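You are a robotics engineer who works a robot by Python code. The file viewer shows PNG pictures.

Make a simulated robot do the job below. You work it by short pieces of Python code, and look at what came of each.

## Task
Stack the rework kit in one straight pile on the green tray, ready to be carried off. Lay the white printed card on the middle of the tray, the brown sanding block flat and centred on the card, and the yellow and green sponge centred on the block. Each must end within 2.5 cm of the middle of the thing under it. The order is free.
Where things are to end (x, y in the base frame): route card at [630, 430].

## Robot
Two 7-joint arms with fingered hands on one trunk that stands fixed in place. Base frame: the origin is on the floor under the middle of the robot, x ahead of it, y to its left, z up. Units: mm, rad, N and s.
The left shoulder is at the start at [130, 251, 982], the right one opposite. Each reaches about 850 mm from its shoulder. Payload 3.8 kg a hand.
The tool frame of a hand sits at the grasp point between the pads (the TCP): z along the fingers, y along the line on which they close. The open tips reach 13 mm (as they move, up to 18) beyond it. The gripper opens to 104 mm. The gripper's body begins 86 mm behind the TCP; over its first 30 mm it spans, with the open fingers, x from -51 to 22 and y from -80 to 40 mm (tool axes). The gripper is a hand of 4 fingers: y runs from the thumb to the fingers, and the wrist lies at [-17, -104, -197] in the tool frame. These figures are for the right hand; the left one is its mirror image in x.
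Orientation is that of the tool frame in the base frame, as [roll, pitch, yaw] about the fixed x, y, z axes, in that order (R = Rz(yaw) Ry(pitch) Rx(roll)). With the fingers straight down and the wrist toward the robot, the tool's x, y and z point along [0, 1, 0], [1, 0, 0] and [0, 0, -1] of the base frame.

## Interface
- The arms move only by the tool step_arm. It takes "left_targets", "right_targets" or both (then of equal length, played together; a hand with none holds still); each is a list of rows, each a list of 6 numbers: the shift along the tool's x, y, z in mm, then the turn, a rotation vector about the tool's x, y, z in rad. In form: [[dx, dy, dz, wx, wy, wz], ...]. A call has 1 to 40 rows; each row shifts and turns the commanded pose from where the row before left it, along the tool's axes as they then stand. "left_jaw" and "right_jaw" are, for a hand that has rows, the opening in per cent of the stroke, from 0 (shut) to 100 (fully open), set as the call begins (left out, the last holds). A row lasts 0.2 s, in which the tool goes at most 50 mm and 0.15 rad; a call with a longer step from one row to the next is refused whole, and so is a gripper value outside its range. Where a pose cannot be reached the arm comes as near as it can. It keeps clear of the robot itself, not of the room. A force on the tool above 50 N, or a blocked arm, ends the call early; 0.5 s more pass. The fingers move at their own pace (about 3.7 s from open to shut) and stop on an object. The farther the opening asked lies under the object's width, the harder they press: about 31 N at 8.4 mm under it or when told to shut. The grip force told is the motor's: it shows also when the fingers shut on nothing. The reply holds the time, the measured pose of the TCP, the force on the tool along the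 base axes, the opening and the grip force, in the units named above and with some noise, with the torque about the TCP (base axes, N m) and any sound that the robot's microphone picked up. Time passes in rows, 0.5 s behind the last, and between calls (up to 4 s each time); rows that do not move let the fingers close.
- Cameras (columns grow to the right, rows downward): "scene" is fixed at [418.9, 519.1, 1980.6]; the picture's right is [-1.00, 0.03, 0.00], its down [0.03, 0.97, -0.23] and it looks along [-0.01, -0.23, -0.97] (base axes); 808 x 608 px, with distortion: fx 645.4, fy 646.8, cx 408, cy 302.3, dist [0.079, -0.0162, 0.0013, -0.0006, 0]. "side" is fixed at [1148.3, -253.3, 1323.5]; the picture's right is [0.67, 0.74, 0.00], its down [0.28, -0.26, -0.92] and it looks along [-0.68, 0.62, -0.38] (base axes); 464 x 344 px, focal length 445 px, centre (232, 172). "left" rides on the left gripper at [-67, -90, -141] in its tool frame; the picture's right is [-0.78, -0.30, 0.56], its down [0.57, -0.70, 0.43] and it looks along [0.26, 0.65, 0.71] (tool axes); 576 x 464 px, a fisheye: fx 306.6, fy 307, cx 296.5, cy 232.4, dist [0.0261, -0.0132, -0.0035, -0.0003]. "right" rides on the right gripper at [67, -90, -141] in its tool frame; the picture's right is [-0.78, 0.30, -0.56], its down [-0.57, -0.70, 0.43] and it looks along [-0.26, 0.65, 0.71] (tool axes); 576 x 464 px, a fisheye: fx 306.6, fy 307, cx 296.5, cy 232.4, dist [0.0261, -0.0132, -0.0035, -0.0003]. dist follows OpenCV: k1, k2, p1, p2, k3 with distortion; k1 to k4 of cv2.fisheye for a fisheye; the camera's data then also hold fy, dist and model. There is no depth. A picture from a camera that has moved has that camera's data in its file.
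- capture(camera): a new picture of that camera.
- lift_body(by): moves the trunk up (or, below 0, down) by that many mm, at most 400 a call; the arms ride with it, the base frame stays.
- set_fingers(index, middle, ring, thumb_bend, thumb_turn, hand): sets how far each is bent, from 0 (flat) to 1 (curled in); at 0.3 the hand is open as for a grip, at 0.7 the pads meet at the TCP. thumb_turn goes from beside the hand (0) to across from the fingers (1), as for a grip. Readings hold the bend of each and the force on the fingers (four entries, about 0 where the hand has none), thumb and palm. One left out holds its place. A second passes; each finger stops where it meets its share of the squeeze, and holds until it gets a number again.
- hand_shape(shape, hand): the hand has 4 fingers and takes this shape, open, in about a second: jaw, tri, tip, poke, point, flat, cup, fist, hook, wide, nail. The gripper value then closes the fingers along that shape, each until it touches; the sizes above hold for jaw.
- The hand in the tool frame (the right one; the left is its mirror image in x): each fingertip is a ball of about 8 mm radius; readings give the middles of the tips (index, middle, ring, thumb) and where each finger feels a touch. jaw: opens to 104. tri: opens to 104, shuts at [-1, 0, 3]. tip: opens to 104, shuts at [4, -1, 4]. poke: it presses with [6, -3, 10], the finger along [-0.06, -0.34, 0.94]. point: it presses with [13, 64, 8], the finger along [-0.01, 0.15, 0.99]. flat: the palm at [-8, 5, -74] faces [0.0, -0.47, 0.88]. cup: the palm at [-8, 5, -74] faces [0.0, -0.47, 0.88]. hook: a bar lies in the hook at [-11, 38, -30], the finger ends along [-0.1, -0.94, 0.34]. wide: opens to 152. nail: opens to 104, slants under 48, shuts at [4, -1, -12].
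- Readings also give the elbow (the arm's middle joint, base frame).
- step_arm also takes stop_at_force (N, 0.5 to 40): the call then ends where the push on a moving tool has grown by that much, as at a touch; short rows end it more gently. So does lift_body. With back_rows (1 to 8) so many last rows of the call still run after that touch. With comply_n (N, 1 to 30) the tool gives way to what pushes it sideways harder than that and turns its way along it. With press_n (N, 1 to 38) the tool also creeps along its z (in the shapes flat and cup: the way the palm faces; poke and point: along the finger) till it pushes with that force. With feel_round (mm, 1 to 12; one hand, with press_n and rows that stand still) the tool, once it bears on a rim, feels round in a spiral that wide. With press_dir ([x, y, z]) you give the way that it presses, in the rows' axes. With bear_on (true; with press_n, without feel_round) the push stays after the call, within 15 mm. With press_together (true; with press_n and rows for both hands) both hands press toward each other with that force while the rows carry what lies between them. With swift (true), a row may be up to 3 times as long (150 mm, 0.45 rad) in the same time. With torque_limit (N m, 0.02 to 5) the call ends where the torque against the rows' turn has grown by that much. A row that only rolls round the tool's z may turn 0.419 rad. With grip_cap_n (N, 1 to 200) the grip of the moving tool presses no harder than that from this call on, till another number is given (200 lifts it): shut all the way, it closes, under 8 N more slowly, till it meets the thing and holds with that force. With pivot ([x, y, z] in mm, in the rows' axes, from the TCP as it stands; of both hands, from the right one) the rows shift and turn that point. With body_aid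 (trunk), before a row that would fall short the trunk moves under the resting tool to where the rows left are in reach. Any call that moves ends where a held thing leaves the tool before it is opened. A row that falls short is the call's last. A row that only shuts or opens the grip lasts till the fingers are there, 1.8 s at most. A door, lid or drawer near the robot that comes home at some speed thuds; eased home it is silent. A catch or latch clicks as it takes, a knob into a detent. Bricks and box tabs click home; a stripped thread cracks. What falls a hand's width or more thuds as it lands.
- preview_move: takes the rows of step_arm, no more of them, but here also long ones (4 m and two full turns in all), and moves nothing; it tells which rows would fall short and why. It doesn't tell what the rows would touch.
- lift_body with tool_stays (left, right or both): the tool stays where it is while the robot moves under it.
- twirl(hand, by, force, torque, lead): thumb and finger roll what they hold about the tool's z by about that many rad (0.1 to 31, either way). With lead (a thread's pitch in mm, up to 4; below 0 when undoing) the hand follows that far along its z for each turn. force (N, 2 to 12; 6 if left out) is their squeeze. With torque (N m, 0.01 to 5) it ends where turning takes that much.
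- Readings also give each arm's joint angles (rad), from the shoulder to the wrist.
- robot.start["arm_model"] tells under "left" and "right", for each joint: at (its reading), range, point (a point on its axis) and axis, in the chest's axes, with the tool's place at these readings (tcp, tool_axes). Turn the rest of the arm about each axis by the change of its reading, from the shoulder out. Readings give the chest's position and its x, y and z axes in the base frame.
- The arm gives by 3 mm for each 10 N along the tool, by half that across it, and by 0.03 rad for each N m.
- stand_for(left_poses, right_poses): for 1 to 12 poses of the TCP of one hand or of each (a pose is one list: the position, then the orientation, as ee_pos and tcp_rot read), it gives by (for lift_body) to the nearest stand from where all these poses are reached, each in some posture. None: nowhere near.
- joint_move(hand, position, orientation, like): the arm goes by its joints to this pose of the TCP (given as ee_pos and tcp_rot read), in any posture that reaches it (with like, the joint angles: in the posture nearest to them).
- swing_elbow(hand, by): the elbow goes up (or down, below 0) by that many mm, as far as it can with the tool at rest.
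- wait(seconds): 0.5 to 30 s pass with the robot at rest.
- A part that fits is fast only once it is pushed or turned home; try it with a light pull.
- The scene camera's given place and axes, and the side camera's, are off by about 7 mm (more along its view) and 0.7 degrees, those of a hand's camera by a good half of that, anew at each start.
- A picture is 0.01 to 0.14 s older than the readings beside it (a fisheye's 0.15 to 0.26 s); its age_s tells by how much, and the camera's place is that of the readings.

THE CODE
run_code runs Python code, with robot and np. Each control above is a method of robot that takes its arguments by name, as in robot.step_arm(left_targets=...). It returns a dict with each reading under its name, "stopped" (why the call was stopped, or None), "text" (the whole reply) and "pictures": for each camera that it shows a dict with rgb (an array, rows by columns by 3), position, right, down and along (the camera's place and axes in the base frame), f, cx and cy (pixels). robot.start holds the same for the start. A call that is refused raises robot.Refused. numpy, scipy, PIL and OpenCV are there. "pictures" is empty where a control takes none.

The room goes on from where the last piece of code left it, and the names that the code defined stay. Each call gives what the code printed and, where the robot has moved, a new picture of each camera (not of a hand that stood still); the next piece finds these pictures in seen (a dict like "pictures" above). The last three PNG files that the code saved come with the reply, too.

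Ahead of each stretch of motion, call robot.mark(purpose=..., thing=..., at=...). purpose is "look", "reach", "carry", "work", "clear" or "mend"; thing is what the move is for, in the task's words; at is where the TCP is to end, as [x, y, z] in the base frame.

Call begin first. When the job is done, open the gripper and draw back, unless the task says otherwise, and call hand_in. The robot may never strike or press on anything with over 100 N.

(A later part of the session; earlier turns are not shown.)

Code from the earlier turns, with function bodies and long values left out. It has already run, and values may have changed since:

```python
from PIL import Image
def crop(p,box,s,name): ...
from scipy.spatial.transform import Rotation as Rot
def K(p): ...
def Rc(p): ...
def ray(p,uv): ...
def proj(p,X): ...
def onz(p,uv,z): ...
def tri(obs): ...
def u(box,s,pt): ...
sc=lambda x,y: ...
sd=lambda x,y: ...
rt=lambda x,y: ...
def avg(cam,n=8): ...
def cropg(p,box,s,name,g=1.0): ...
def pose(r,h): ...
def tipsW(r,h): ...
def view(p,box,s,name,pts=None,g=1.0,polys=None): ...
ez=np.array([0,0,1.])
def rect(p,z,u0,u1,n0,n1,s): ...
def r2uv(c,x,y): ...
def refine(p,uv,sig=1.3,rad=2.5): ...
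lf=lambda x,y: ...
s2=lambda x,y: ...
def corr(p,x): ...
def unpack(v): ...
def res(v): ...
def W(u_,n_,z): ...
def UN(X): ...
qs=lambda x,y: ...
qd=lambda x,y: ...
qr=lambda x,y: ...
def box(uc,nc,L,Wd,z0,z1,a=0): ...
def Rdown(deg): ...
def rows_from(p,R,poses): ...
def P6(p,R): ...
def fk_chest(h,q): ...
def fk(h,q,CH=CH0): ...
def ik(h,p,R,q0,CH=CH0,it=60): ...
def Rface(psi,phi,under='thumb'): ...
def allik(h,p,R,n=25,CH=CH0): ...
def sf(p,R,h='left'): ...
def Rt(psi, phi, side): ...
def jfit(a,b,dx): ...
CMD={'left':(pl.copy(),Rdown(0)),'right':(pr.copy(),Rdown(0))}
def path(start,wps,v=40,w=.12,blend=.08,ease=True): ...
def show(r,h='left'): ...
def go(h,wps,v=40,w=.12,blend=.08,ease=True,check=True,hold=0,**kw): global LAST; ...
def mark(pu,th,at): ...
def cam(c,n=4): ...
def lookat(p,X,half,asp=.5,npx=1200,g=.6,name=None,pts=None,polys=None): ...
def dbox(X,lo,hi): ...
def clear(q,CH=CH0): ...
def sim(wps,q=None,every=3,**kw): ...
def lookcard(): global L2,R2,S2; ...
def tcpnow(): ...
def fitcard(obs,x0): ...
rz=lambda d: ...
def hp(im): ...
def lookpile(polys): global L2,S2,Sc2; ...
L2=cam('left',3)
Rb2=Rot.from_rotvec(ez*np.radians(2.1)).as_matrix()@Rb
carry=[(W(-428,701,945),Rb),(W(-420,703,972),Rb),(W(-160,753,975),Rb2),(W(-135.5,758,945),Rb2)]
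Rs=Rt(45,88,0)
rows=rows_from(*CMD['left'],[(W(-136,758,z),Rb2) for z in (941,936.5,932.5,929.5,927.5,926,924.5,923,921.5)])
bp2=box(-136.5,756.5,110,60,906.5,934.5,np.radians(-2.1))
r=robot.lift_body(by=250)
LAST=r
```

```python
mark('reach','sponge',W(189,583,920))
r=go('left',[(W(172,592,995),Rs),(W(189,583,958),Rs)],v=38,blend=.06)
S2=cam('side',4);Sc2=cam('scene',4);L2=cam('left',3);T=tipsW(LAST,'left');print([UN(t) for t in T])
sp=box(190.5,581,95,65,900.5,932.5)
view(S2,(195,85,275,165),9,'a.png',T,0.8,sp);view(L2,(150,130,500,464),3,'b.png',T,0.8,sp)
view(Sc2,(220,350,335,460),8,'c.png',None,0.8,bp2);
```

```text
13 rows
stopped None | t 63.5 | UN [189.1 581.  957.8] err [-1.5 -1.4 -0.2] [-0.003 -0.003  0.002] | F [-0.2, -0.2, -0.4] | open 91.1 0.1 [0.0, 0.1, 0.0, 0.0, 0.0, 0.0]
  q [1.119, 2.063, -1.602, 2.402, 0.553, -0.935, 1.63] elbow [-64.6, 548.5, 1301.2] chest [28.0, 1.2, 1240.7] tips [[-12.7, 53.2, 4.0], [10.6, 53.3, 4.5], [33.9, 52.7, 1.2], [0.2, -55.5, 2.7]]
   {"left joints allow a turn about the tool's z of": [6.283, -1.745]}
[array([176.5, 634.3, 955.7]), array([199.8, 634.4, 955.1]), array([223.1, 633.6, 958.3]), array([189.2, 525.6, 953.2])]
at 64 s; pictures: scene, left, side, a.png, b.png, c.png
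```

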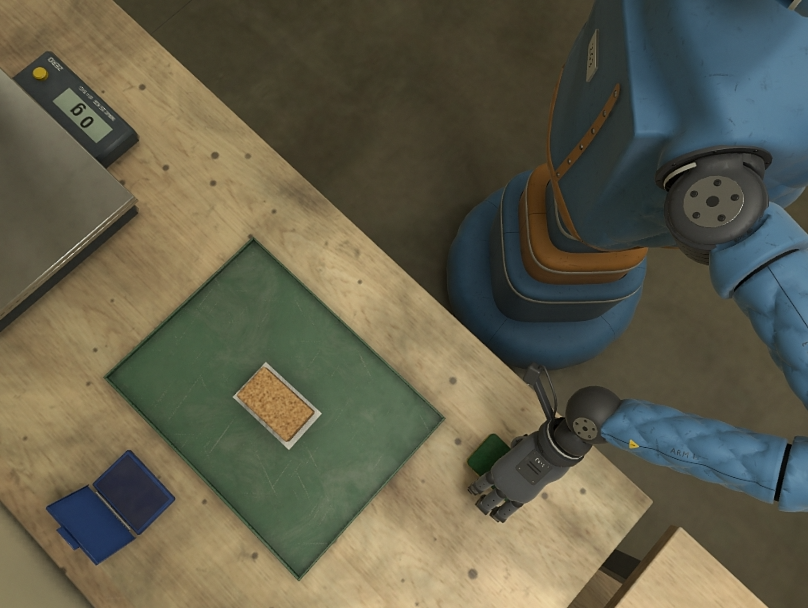

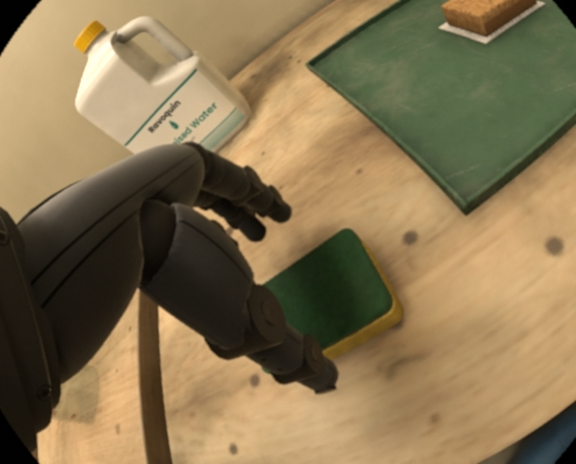

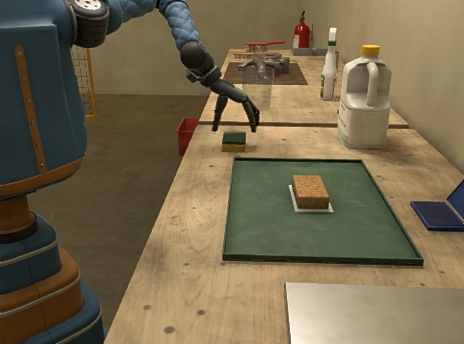

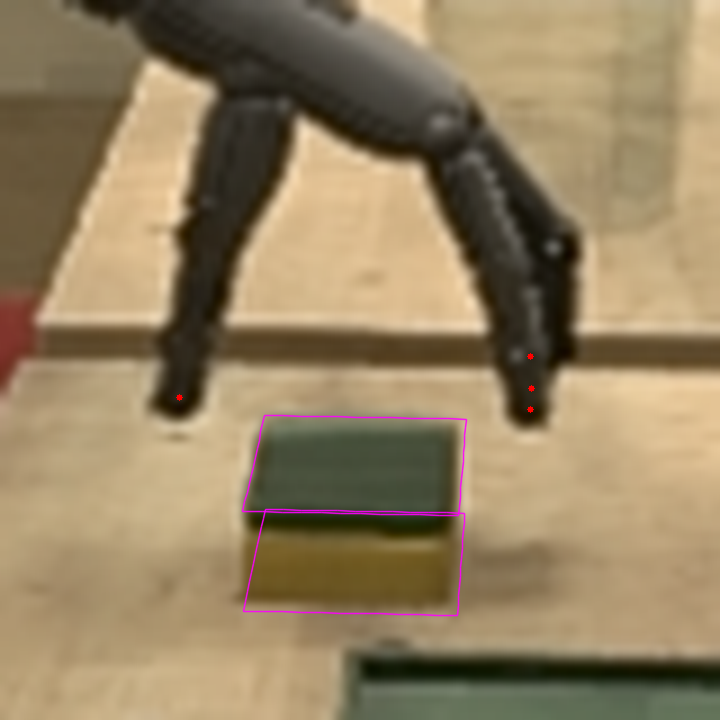

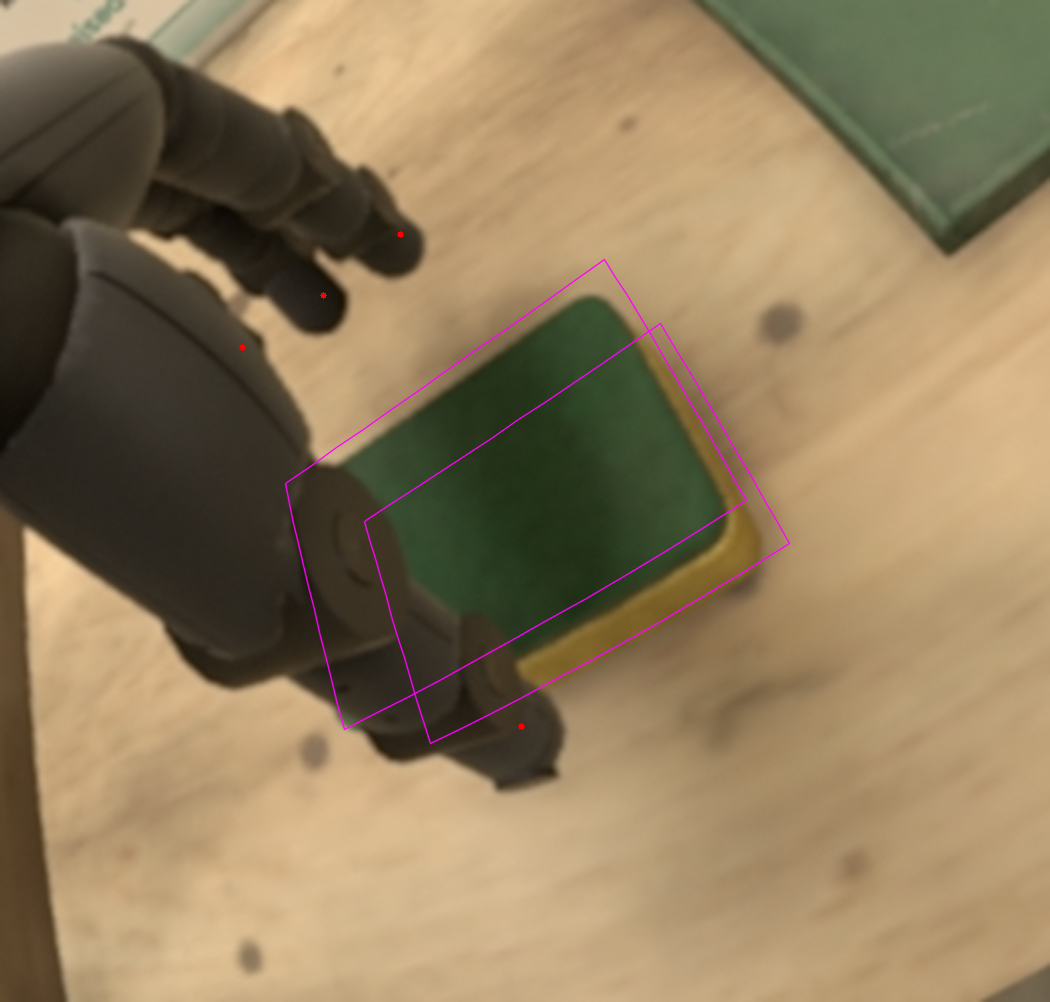

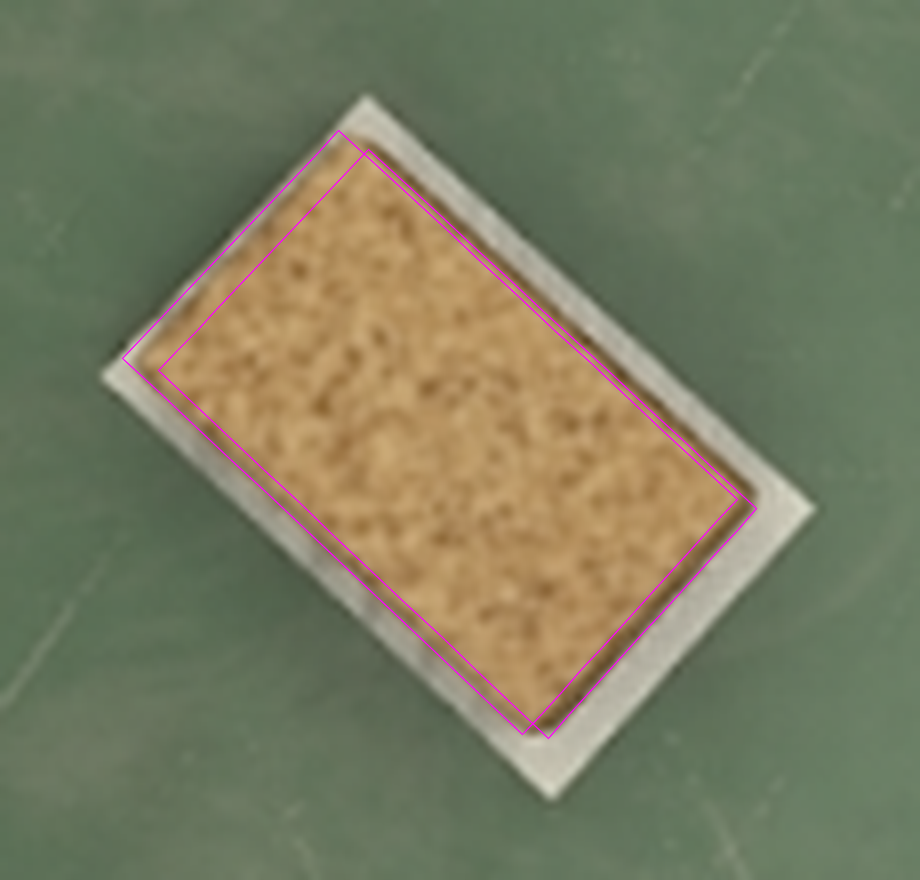

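```python
r=go('left',[(W(190,583,920),Rs)],v=10,left_jaw=76)
if not r['stopped']:
    r=robot.step_arm(left_targets=[[0.]*6],left_jaw=0,grip_cap_n=5);LAST=r;show(r)
S2=cam('side',4);Sc2=cam('scene',4);L2=cam('left',3);T=tipsW(LAST,'left');print([UN(t) for t in T])
view(S2,(195,85,275,165),9,'a.png',T,0.8,sp);view(L2,(150,130,500,464),3,'b.png',T,0.8,sp);
```

```text
6 rows
stopped None | t 65.0 | UN [190.2 582.5 919.9] err [-0.5 -0.2 -0.1] [-0.003 -0.003  0.002] | F [-0.4, 0.0, 0.6] | open 80.7 0.0 [0.0, 0.0, 0.1, 0.0, 0.0, 0.0]
  q [1.115, 1.993, -1.719, 2.349, 0.408, -0.909, 1.738] elbow [-50.4, 558.3, 1291.1] chest [28.2, 1.2, 1240.7] tips [[-11.3, 47.7, 4.1], [11.2, 46.7, 4.3], [33.8, 47.0, 1.4], [0.0, -48.9, 3.2]]
   {"left joints allow a turn about the tool's z of": [6.109, -1.571]}
stopped None | t 69.1 | UN [191.8 581.  922. ] err [-2.7 -0.1  2. ] [-0.003 -0.003  0.002] | F [-0.6, 0.4, 1.5] | open 22.0 5.4 [0.0, 0.0, 0.0, 0.0, 0.0, 0.0]
  q [1.115, 1.995, -1.717, 2.349, 0.412, -0.909, 1.733] elbow [-49.7, 556.1, 1288.6] chest [28.0, 1.1, 1240.7] tips [[-7.0, 7.9, 4.2], [11.2, 4.7, 4.9], [29.4, 1.9, 0.1], [-1.2, -43.4, 3.0]]
   {'left_mean force': [0.18, 0.22, 0.57], 'right_mean force': [0.01, 0.05, -0.04], "left joints allow a turn about the tool's z of": [6.109, -1.571]}
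[array([184.8, 589.1, 918.1]), array([203. , 585.9, 917.2]), array([221.2, 582.9, 921.8]), array([190.5, 537.8, 917.5])]
at 69 s; pictures: scene, left, side, a.png, b.png
```

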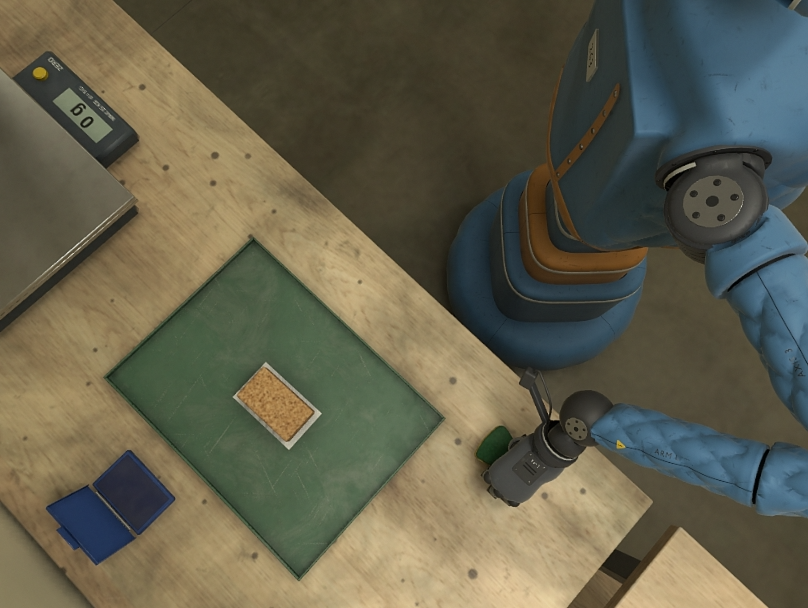

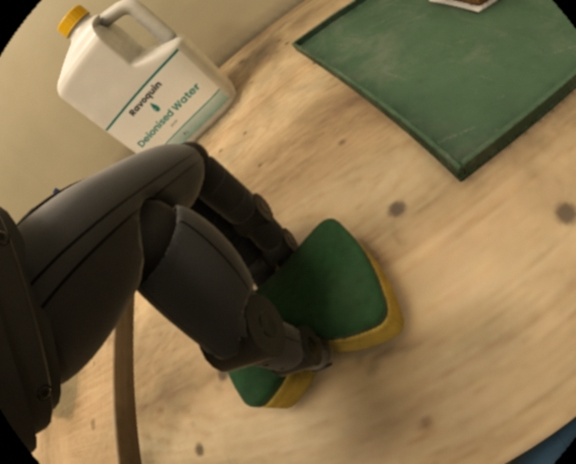

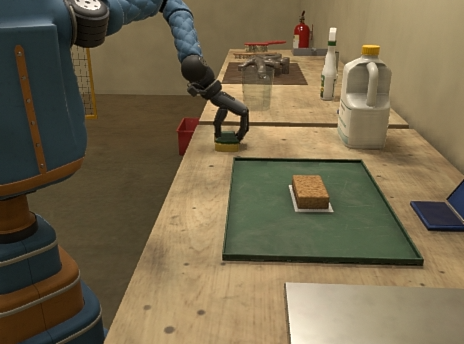

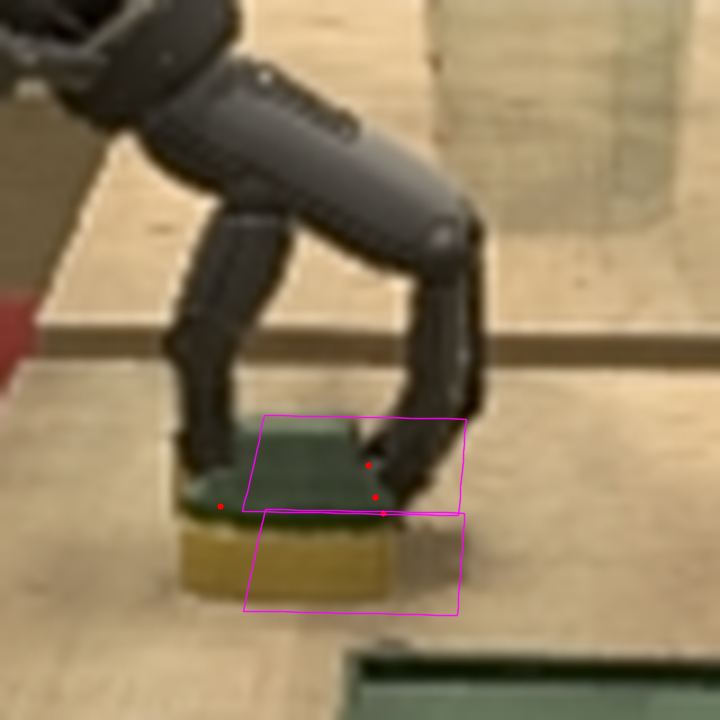

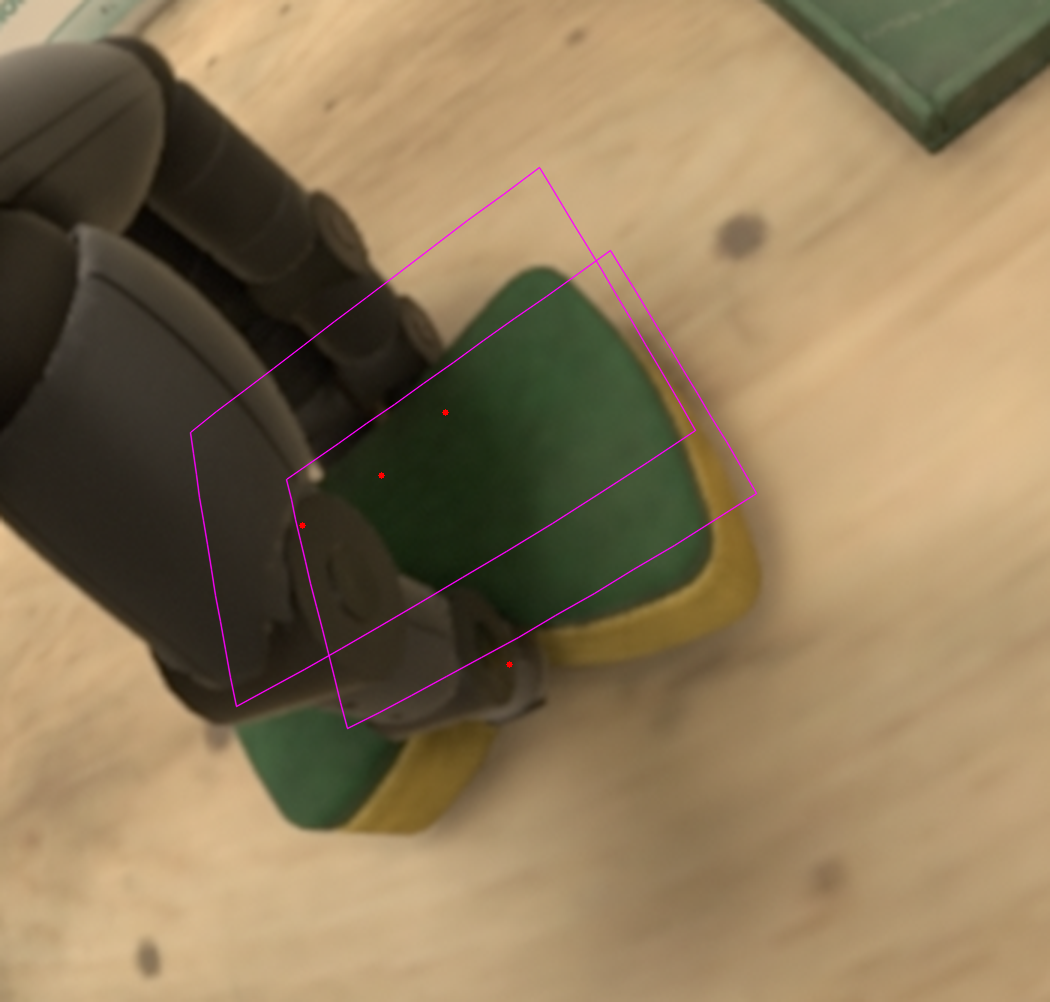

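```python
mark('carry','sponge',W(-136.5,758,954))
ps=[(W(190,583,z),Rs) for z in (920.2,920.5,921,922,924,928,936,950,965,975)]
r=robot.step_arm(left_targets=rows_from(*CMD['left'],ps),left_jaw=47);CMD['left']=ps[-1];LAST=r;show(r)
S2=cam('side',4);Sc2=cam('scene',4);L2=cam('left',3);T=tipsW(LAST,'left');print([UN(t) for t in T])
sp2=box(190.5,581,95,65,955.5,987.5)
view(S2,(195,85,275,165),9,'a.png',T,0.8,sp2);view(L2,(150,130,500,464),3,'b.png',T,0.8,sp2);
```

```text
stopped None | t 72.3 | UN [191.1 581.5 975.6] err [-1.8 -0.3  0.6] [-0.003 -0.003  0.002] | F [0.3, 0.0, 0.4] | open 50.1 4.0 [0.1, 0.1, 0.0, 0.1, 0.1, 0.0]
  q [1.096, 2.103, -1.527, 2.417, 0.632, -0.934, 1.581] elbow [-72.4, 541.9, 1310.8] chest [28.0, 1.1, 1240.7] tips [[-9.7, 35.7, 4.2], [10.5, 36.2, 3.1], [31.1, 32.0, -0.1], [-1.1, -30.9, 3.2]]
   {"left joints allow a turn about the tool's z of": [6.283, -1.745]}
[array([181.4, 617.4, 972.7]), array([201.6, 617.8, 973.7]), array([222.2, 613.4, 976.7]), array([189.9, 550.8, 971.3])]
at 72 s; pictures: scene, left, side, a.png, b.png
```

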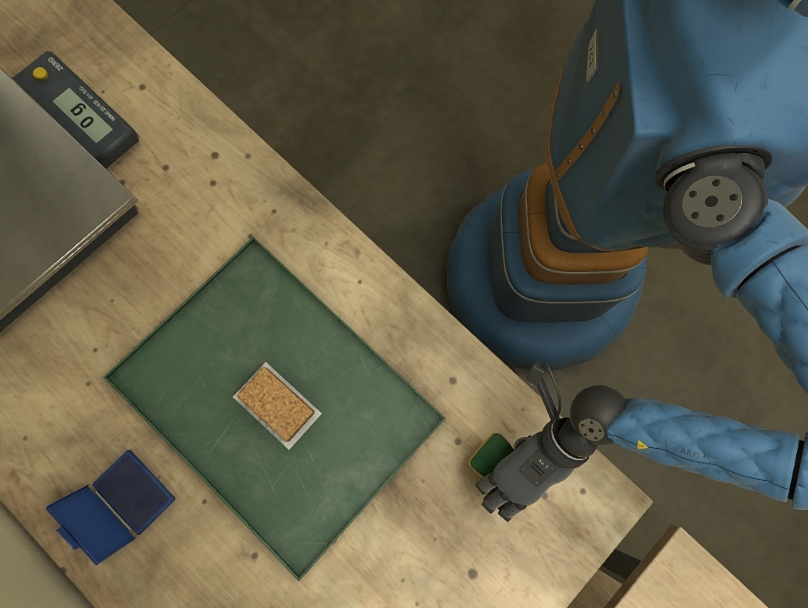

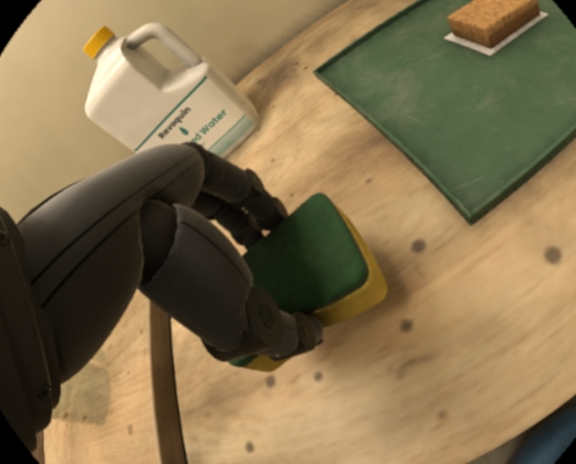

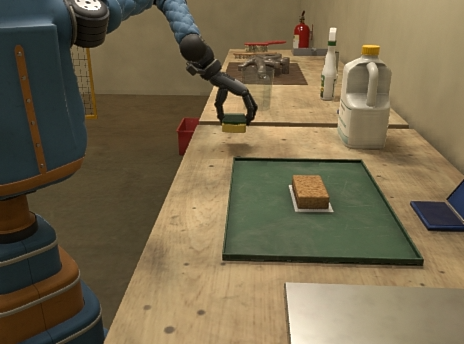

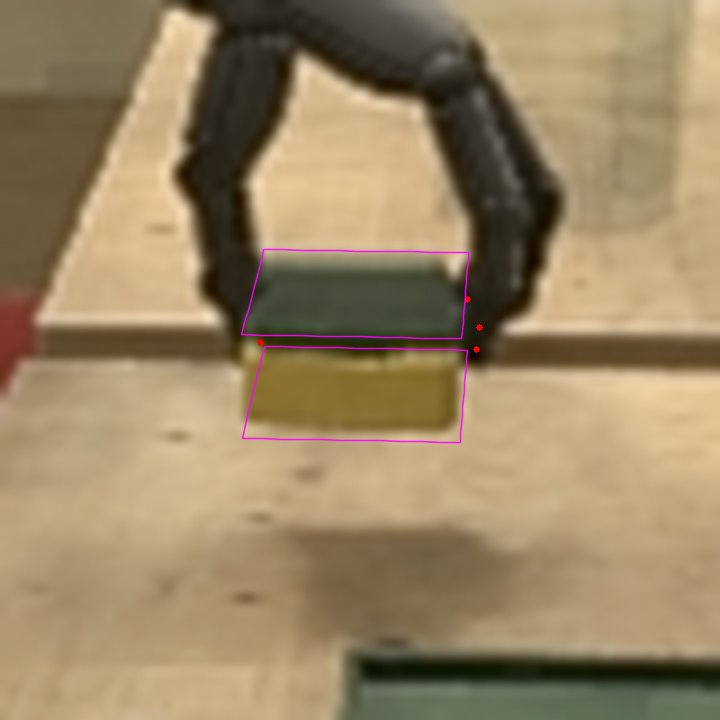

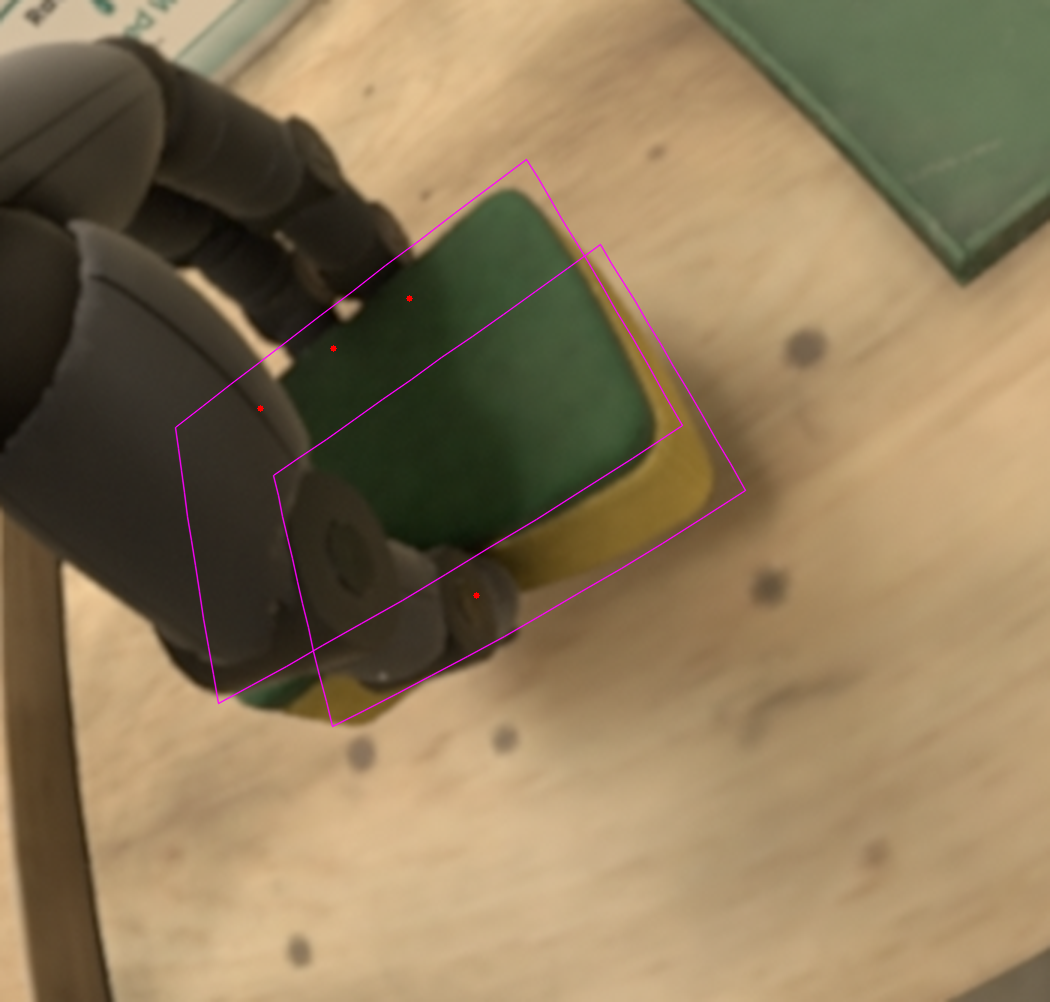

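```python
Rs2=Rot.from_rotvec(ez*np.radians(2.1)).as_matrix()@Rs
r=go('left',[(W(150,605,990),Rs),(W(-115,746,990),Rs2),(W(-136.5,757.5,968),Rs2)],v=28,blend=.05)
sp2=box(-135.5,756,95,65,949,981,np.radians(-2.1))
lookpile(sp2);view(L2,(150,130,500,464),3,'c.png',tipsW(LAST,'left'),0.8,sp2+bp2[:1]);
```

```text
16 rows
stopped None | t 75.9 | UN [-135.8  754.7  969. ] err [-2.5 -1.5  1. ] [-0.002  0.001  0.   ] | F [0.1, 0.6, -0.1] | open 49.6 3.3 [0.0, 0.1, 0.1, 0.0, 0.0, 0.0]
  q [1.286, 0.881, -1.25, 1.405, 0.682, -1.408, 1.363] elbow [262.8, 482.5, 1169.2] chest [29.5, 0.8, 1238.5] tips [[-9.9, 34.4, 4.3], [10.5, 36.2, 3.1], [31.1, 32.0, -0.1], [-0.8, -30.1, 3.5]]
   {"left joints allow a turn about the tool's z of": [1.92, -1.222]}
[array([-144.5,  789.6,  965.8]), array([-124. ,  790.6,  967.1]), array([-103.6,  785.5,  970.1]), array([-137.7,  724.8,  964.5])]
at 76 s; pictures: scene, left, side, a.png, b.png, c.png
```

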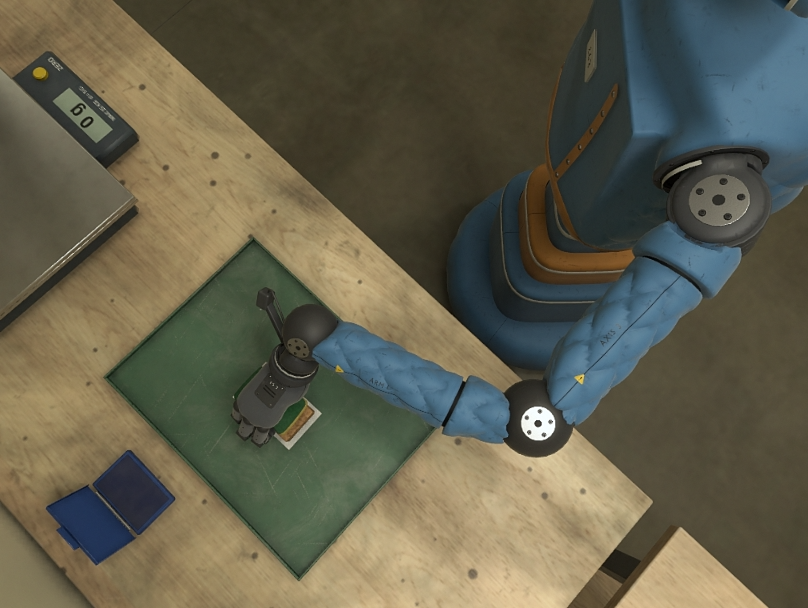

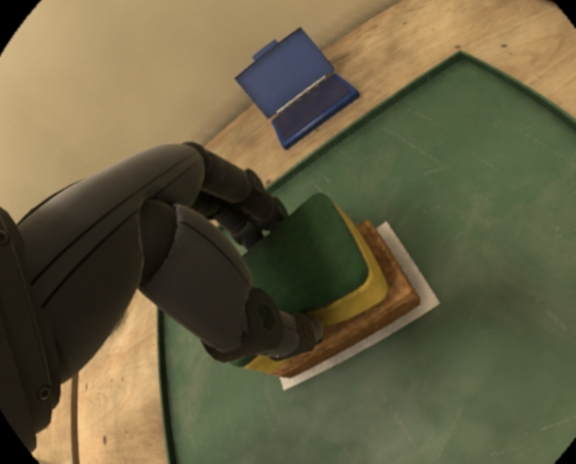

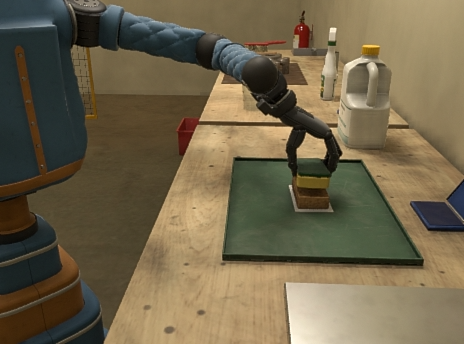

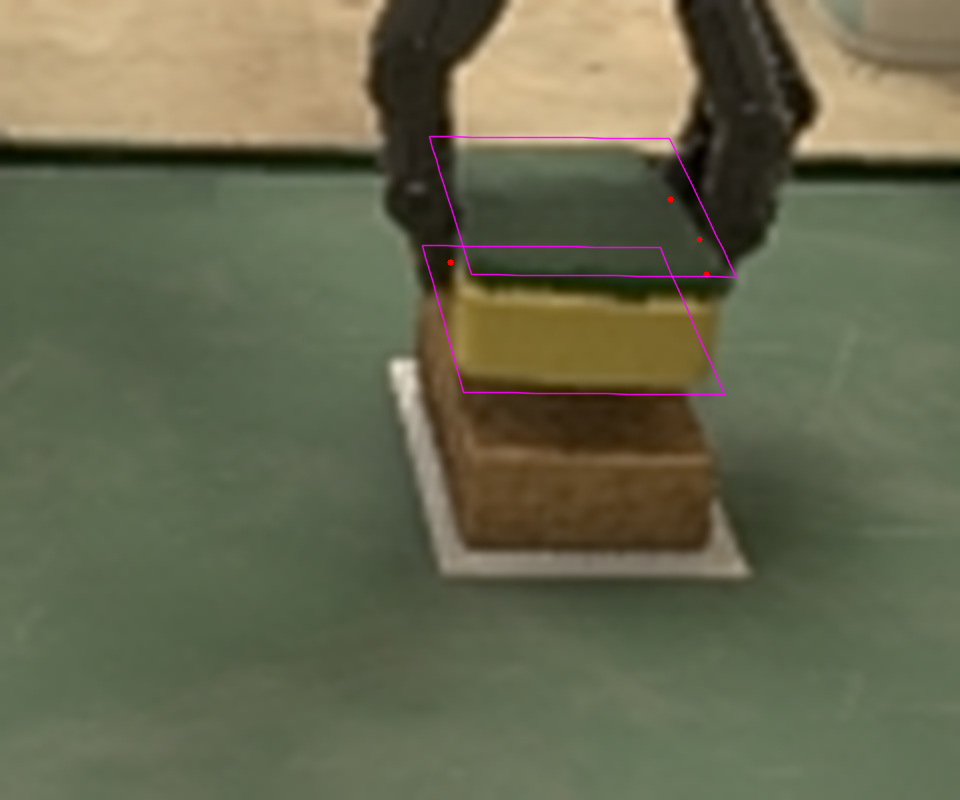

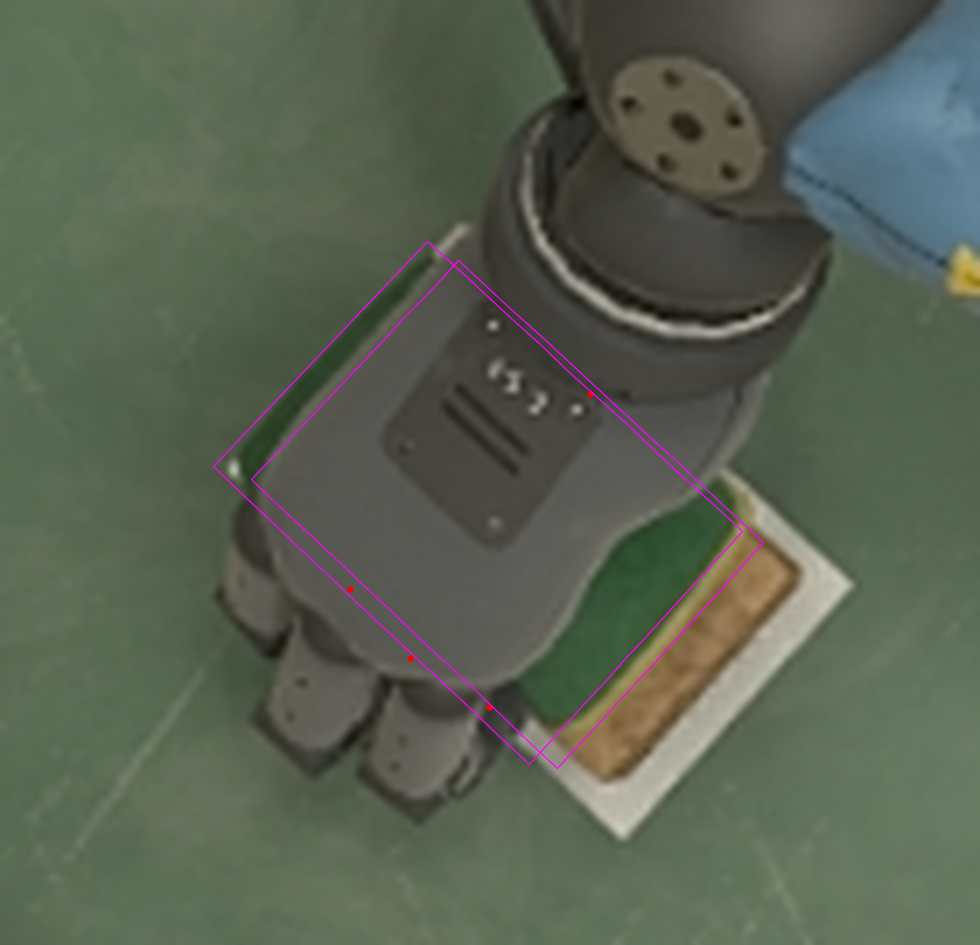

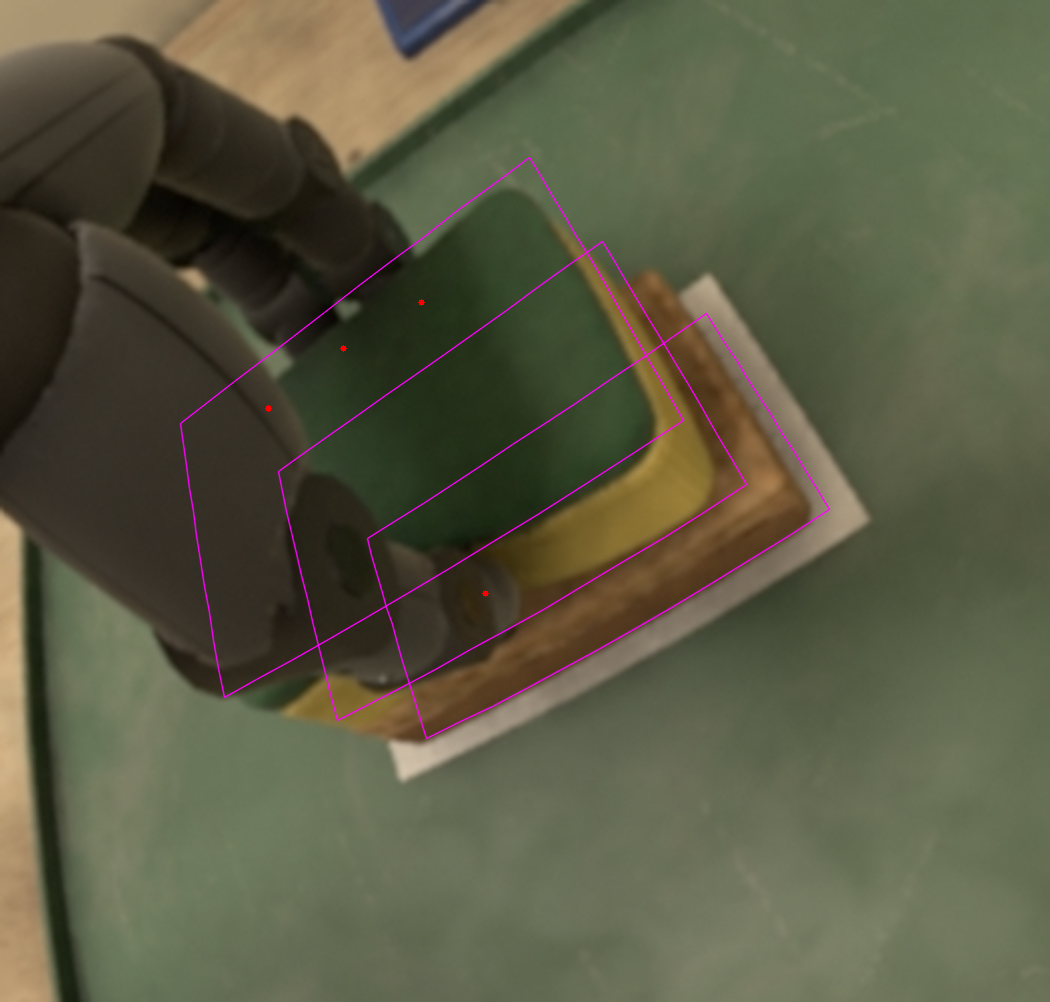

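```python
r=go('left',[(W(-137,758.5,952),Rs2)],v=4,stop_at_force=4)
mark('clear','sponge',W(-70,600,1080))
r=robot.step_arm(left_targets=[[0.]*6],left_jaw=95);LAST=r;show(r)
sp2=box(-135.5,756,95,65,934.5,966,np.radians(-2.1))
lookpile(sp2)
```

```text
6 rows
stopped None | t 77.6 | UN [-137.   755.9  953.8] err [-1.8 -1.9  1.8] [-0.001 -0.002  0.   ] | F [0.9, -0.3, 2.4] | open 49.6 3.4 [0.0, 0.0, 0.0, 0.1, 0.1, 0.1]
  q [1.262, 0.869, -1.253, 1.381, 0.665, -1.379, 1.372] elbow [263.1, 477.3, 1162.5] chest [29.3, 0.6, 1238.6] tips [[-9.9, 34.4, 4.3], [10.5, 36.2, 3.1], [31.1, 32.0, -0.1], [-0.8, -30.1, 3.5]]
   {"left joints allow a turn about the tool's z of": [1.745, -1.047]}
stopped None | t 79.0 | UN [-136.6  756.7  952.2] err [-1.5 -1.   0.2] [-0.003  0.    -0.001] | F [0.7, 0.5, 0.4] | open 92.8 0.0 [0.0, 0.0, 0.0, 0.0, 0.0, 0.0]
  q [1.26, 0.871, -1.253, 1.381, 0.667, -1.377, 1.372] elbow [263.1, 477.3, 1162.5] chest [29.5, 0.7, 1238.5] tips [[-11.9, 53.1, 4.8], [11.9, 57.2, 3.9], [35.3, 56.3, -0.5], [-0.4, -58.1, 2.2]]
   {'left_mean force': [0.13, 0.27, 0.67], 'right_mean force': [-0.09, 0.2, -0.35], "left joints allow a turn about the tool's z of": [1.745, -1.047]}
[array([-146.6,  810.4,  949.2]), array([-122.7,  813.6,  950.1]), array([-99.3, 811.7, 954.5]), array([-139.1,  698.8,  948.1])]
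at 79 s; pictures: scene, left, side, a.png, b.png
```

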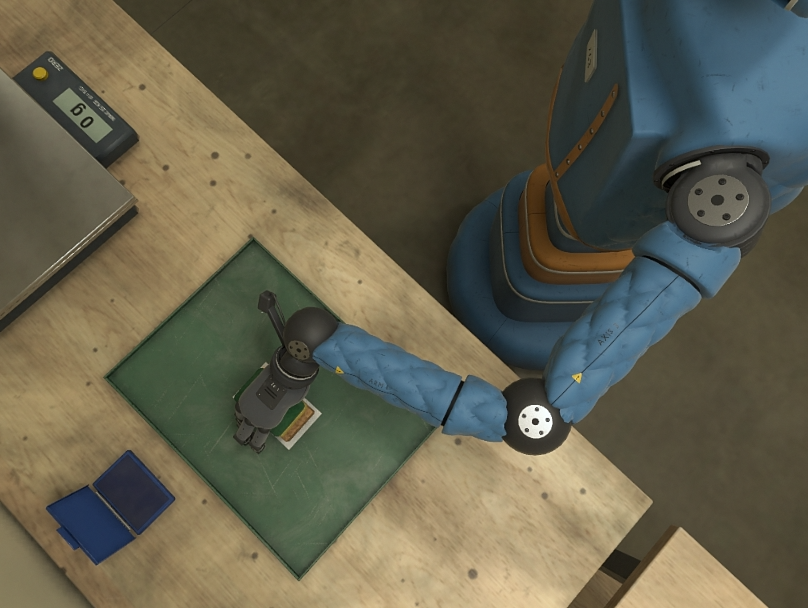

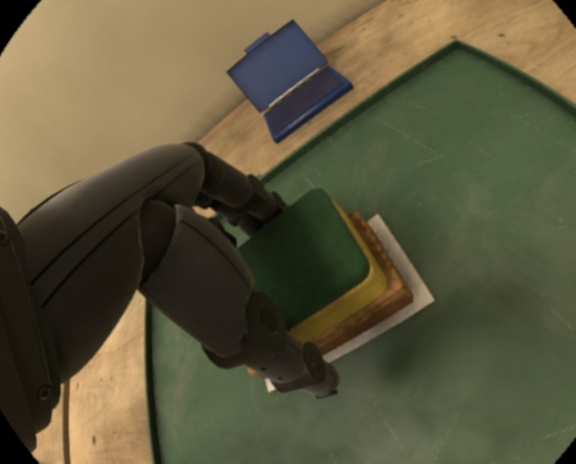

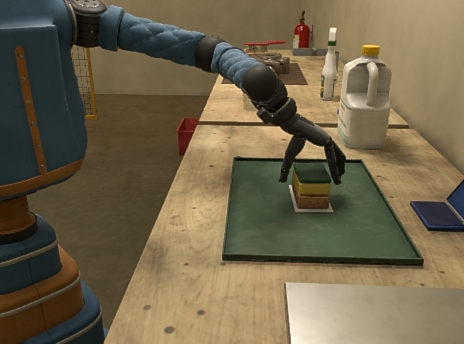

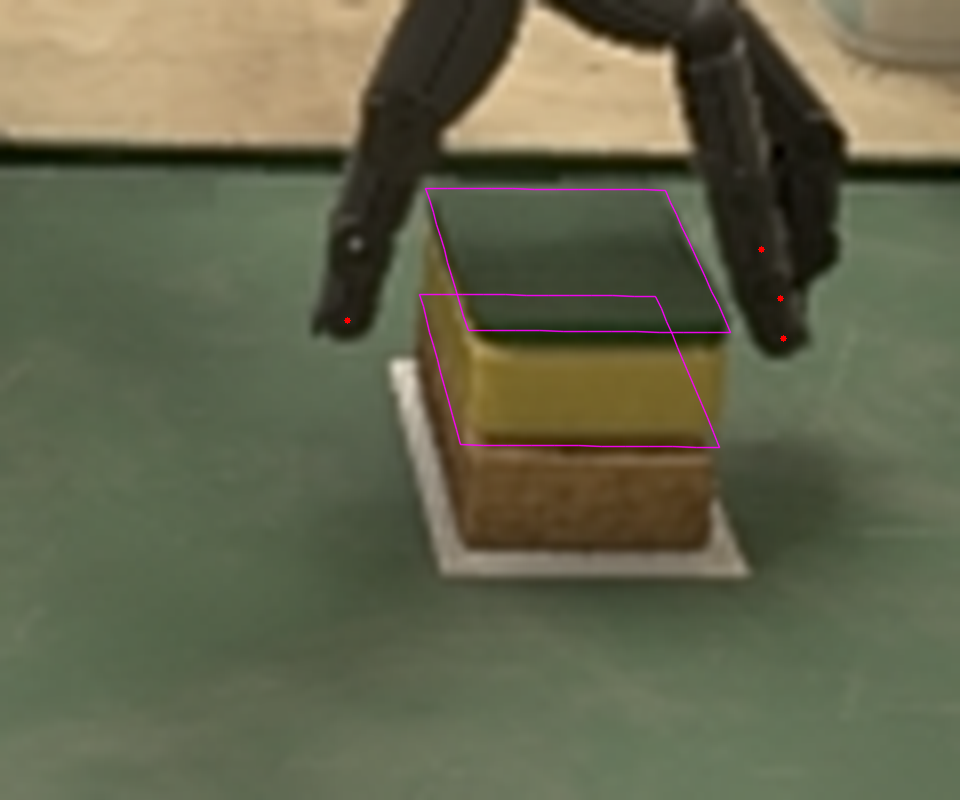

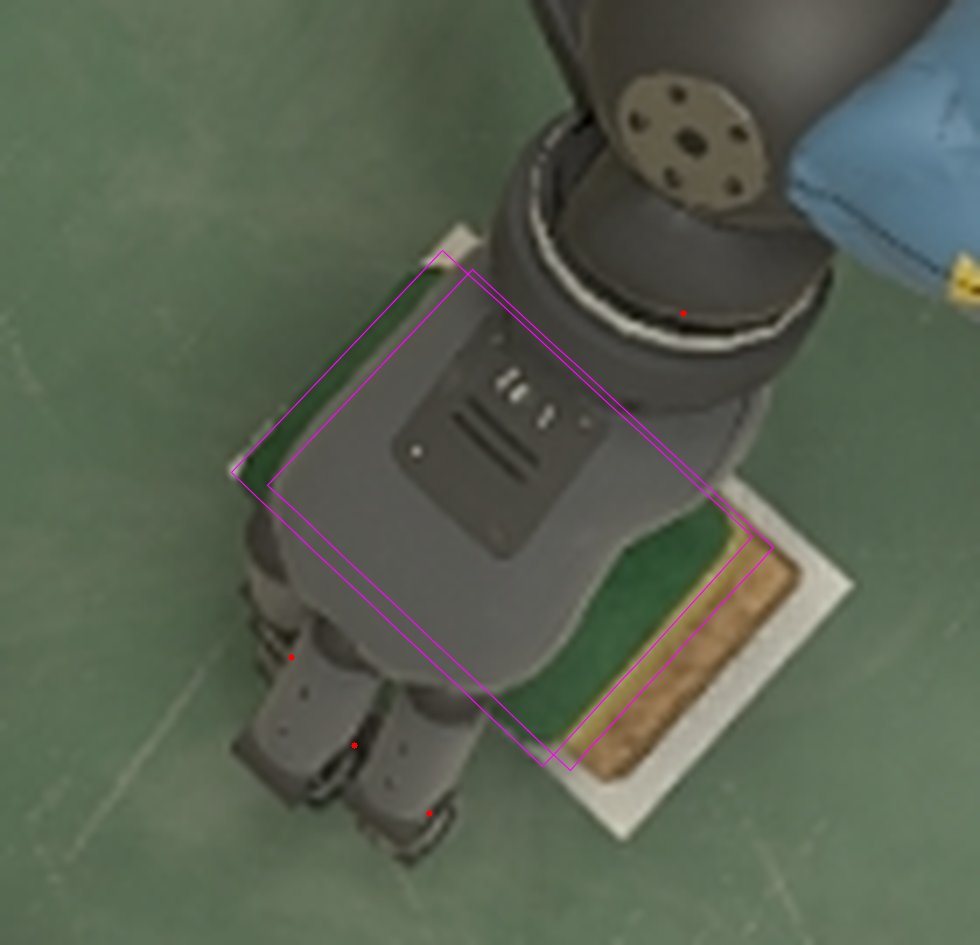

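```python
r=go('left',[(W(-137,758,1035),Rs2),(W(-70,600,1080),Rs2)],v=28,blend=.1)
S2=cam('side',4);Sc2=cam('scene',4);R2=cam('right',4)
cp=box(-136.5,756.5,127,76,906.5,954,np.radians(-2.1))[:1]
i1=view(S2,(270,145,350,225),8,None,None,0.8);i2=view(Sc2,(225,352,332,459),6,None,None,0.8,cp+sp2[1:])
Image.fromarray(np.hstack([i1,i2[:640]])).save('a.png')
lookat(R2,W(-136,756,935),130,g=.7,name='b.png')
Image.fromarray(rect(Sc2,966,-236,-36,680,830,5)).save('c.png')
print('card centre',W(-136.5,756.5,906))
```

```text
11 rows
stopped None | t 81.7 | UN [ -69.7  596.7 1080.2] err [-2.6 -2.2  0.2] [-0.004 -0.001 -0.001] | F [-0.5, 0.2, -0.1] | open 92.8 0.1 [0.0, 0.0, 0.1, 0.0, 0.0, 0.1]
  q [1.375, 1.145, -1.136, 2.18, 0.892, -1.904, 1.639] elbow [200.1, 534.2, 1209.8] chest [29.0, 0.7, 1238.5] tips [[-11.9, 53.1, 4.8], [11.9, 57.2, 3.9], [35.3, 56.3, -0.5], [-0.4, -58.1, 2.2]]
   {"left joints allow a turn about the tool's z of": [4.363, -1.396]}
card centre [631.446 438.406 906.   ]
at 82 s; pictures: scene, left, side, a.png, b.png, c.png
```

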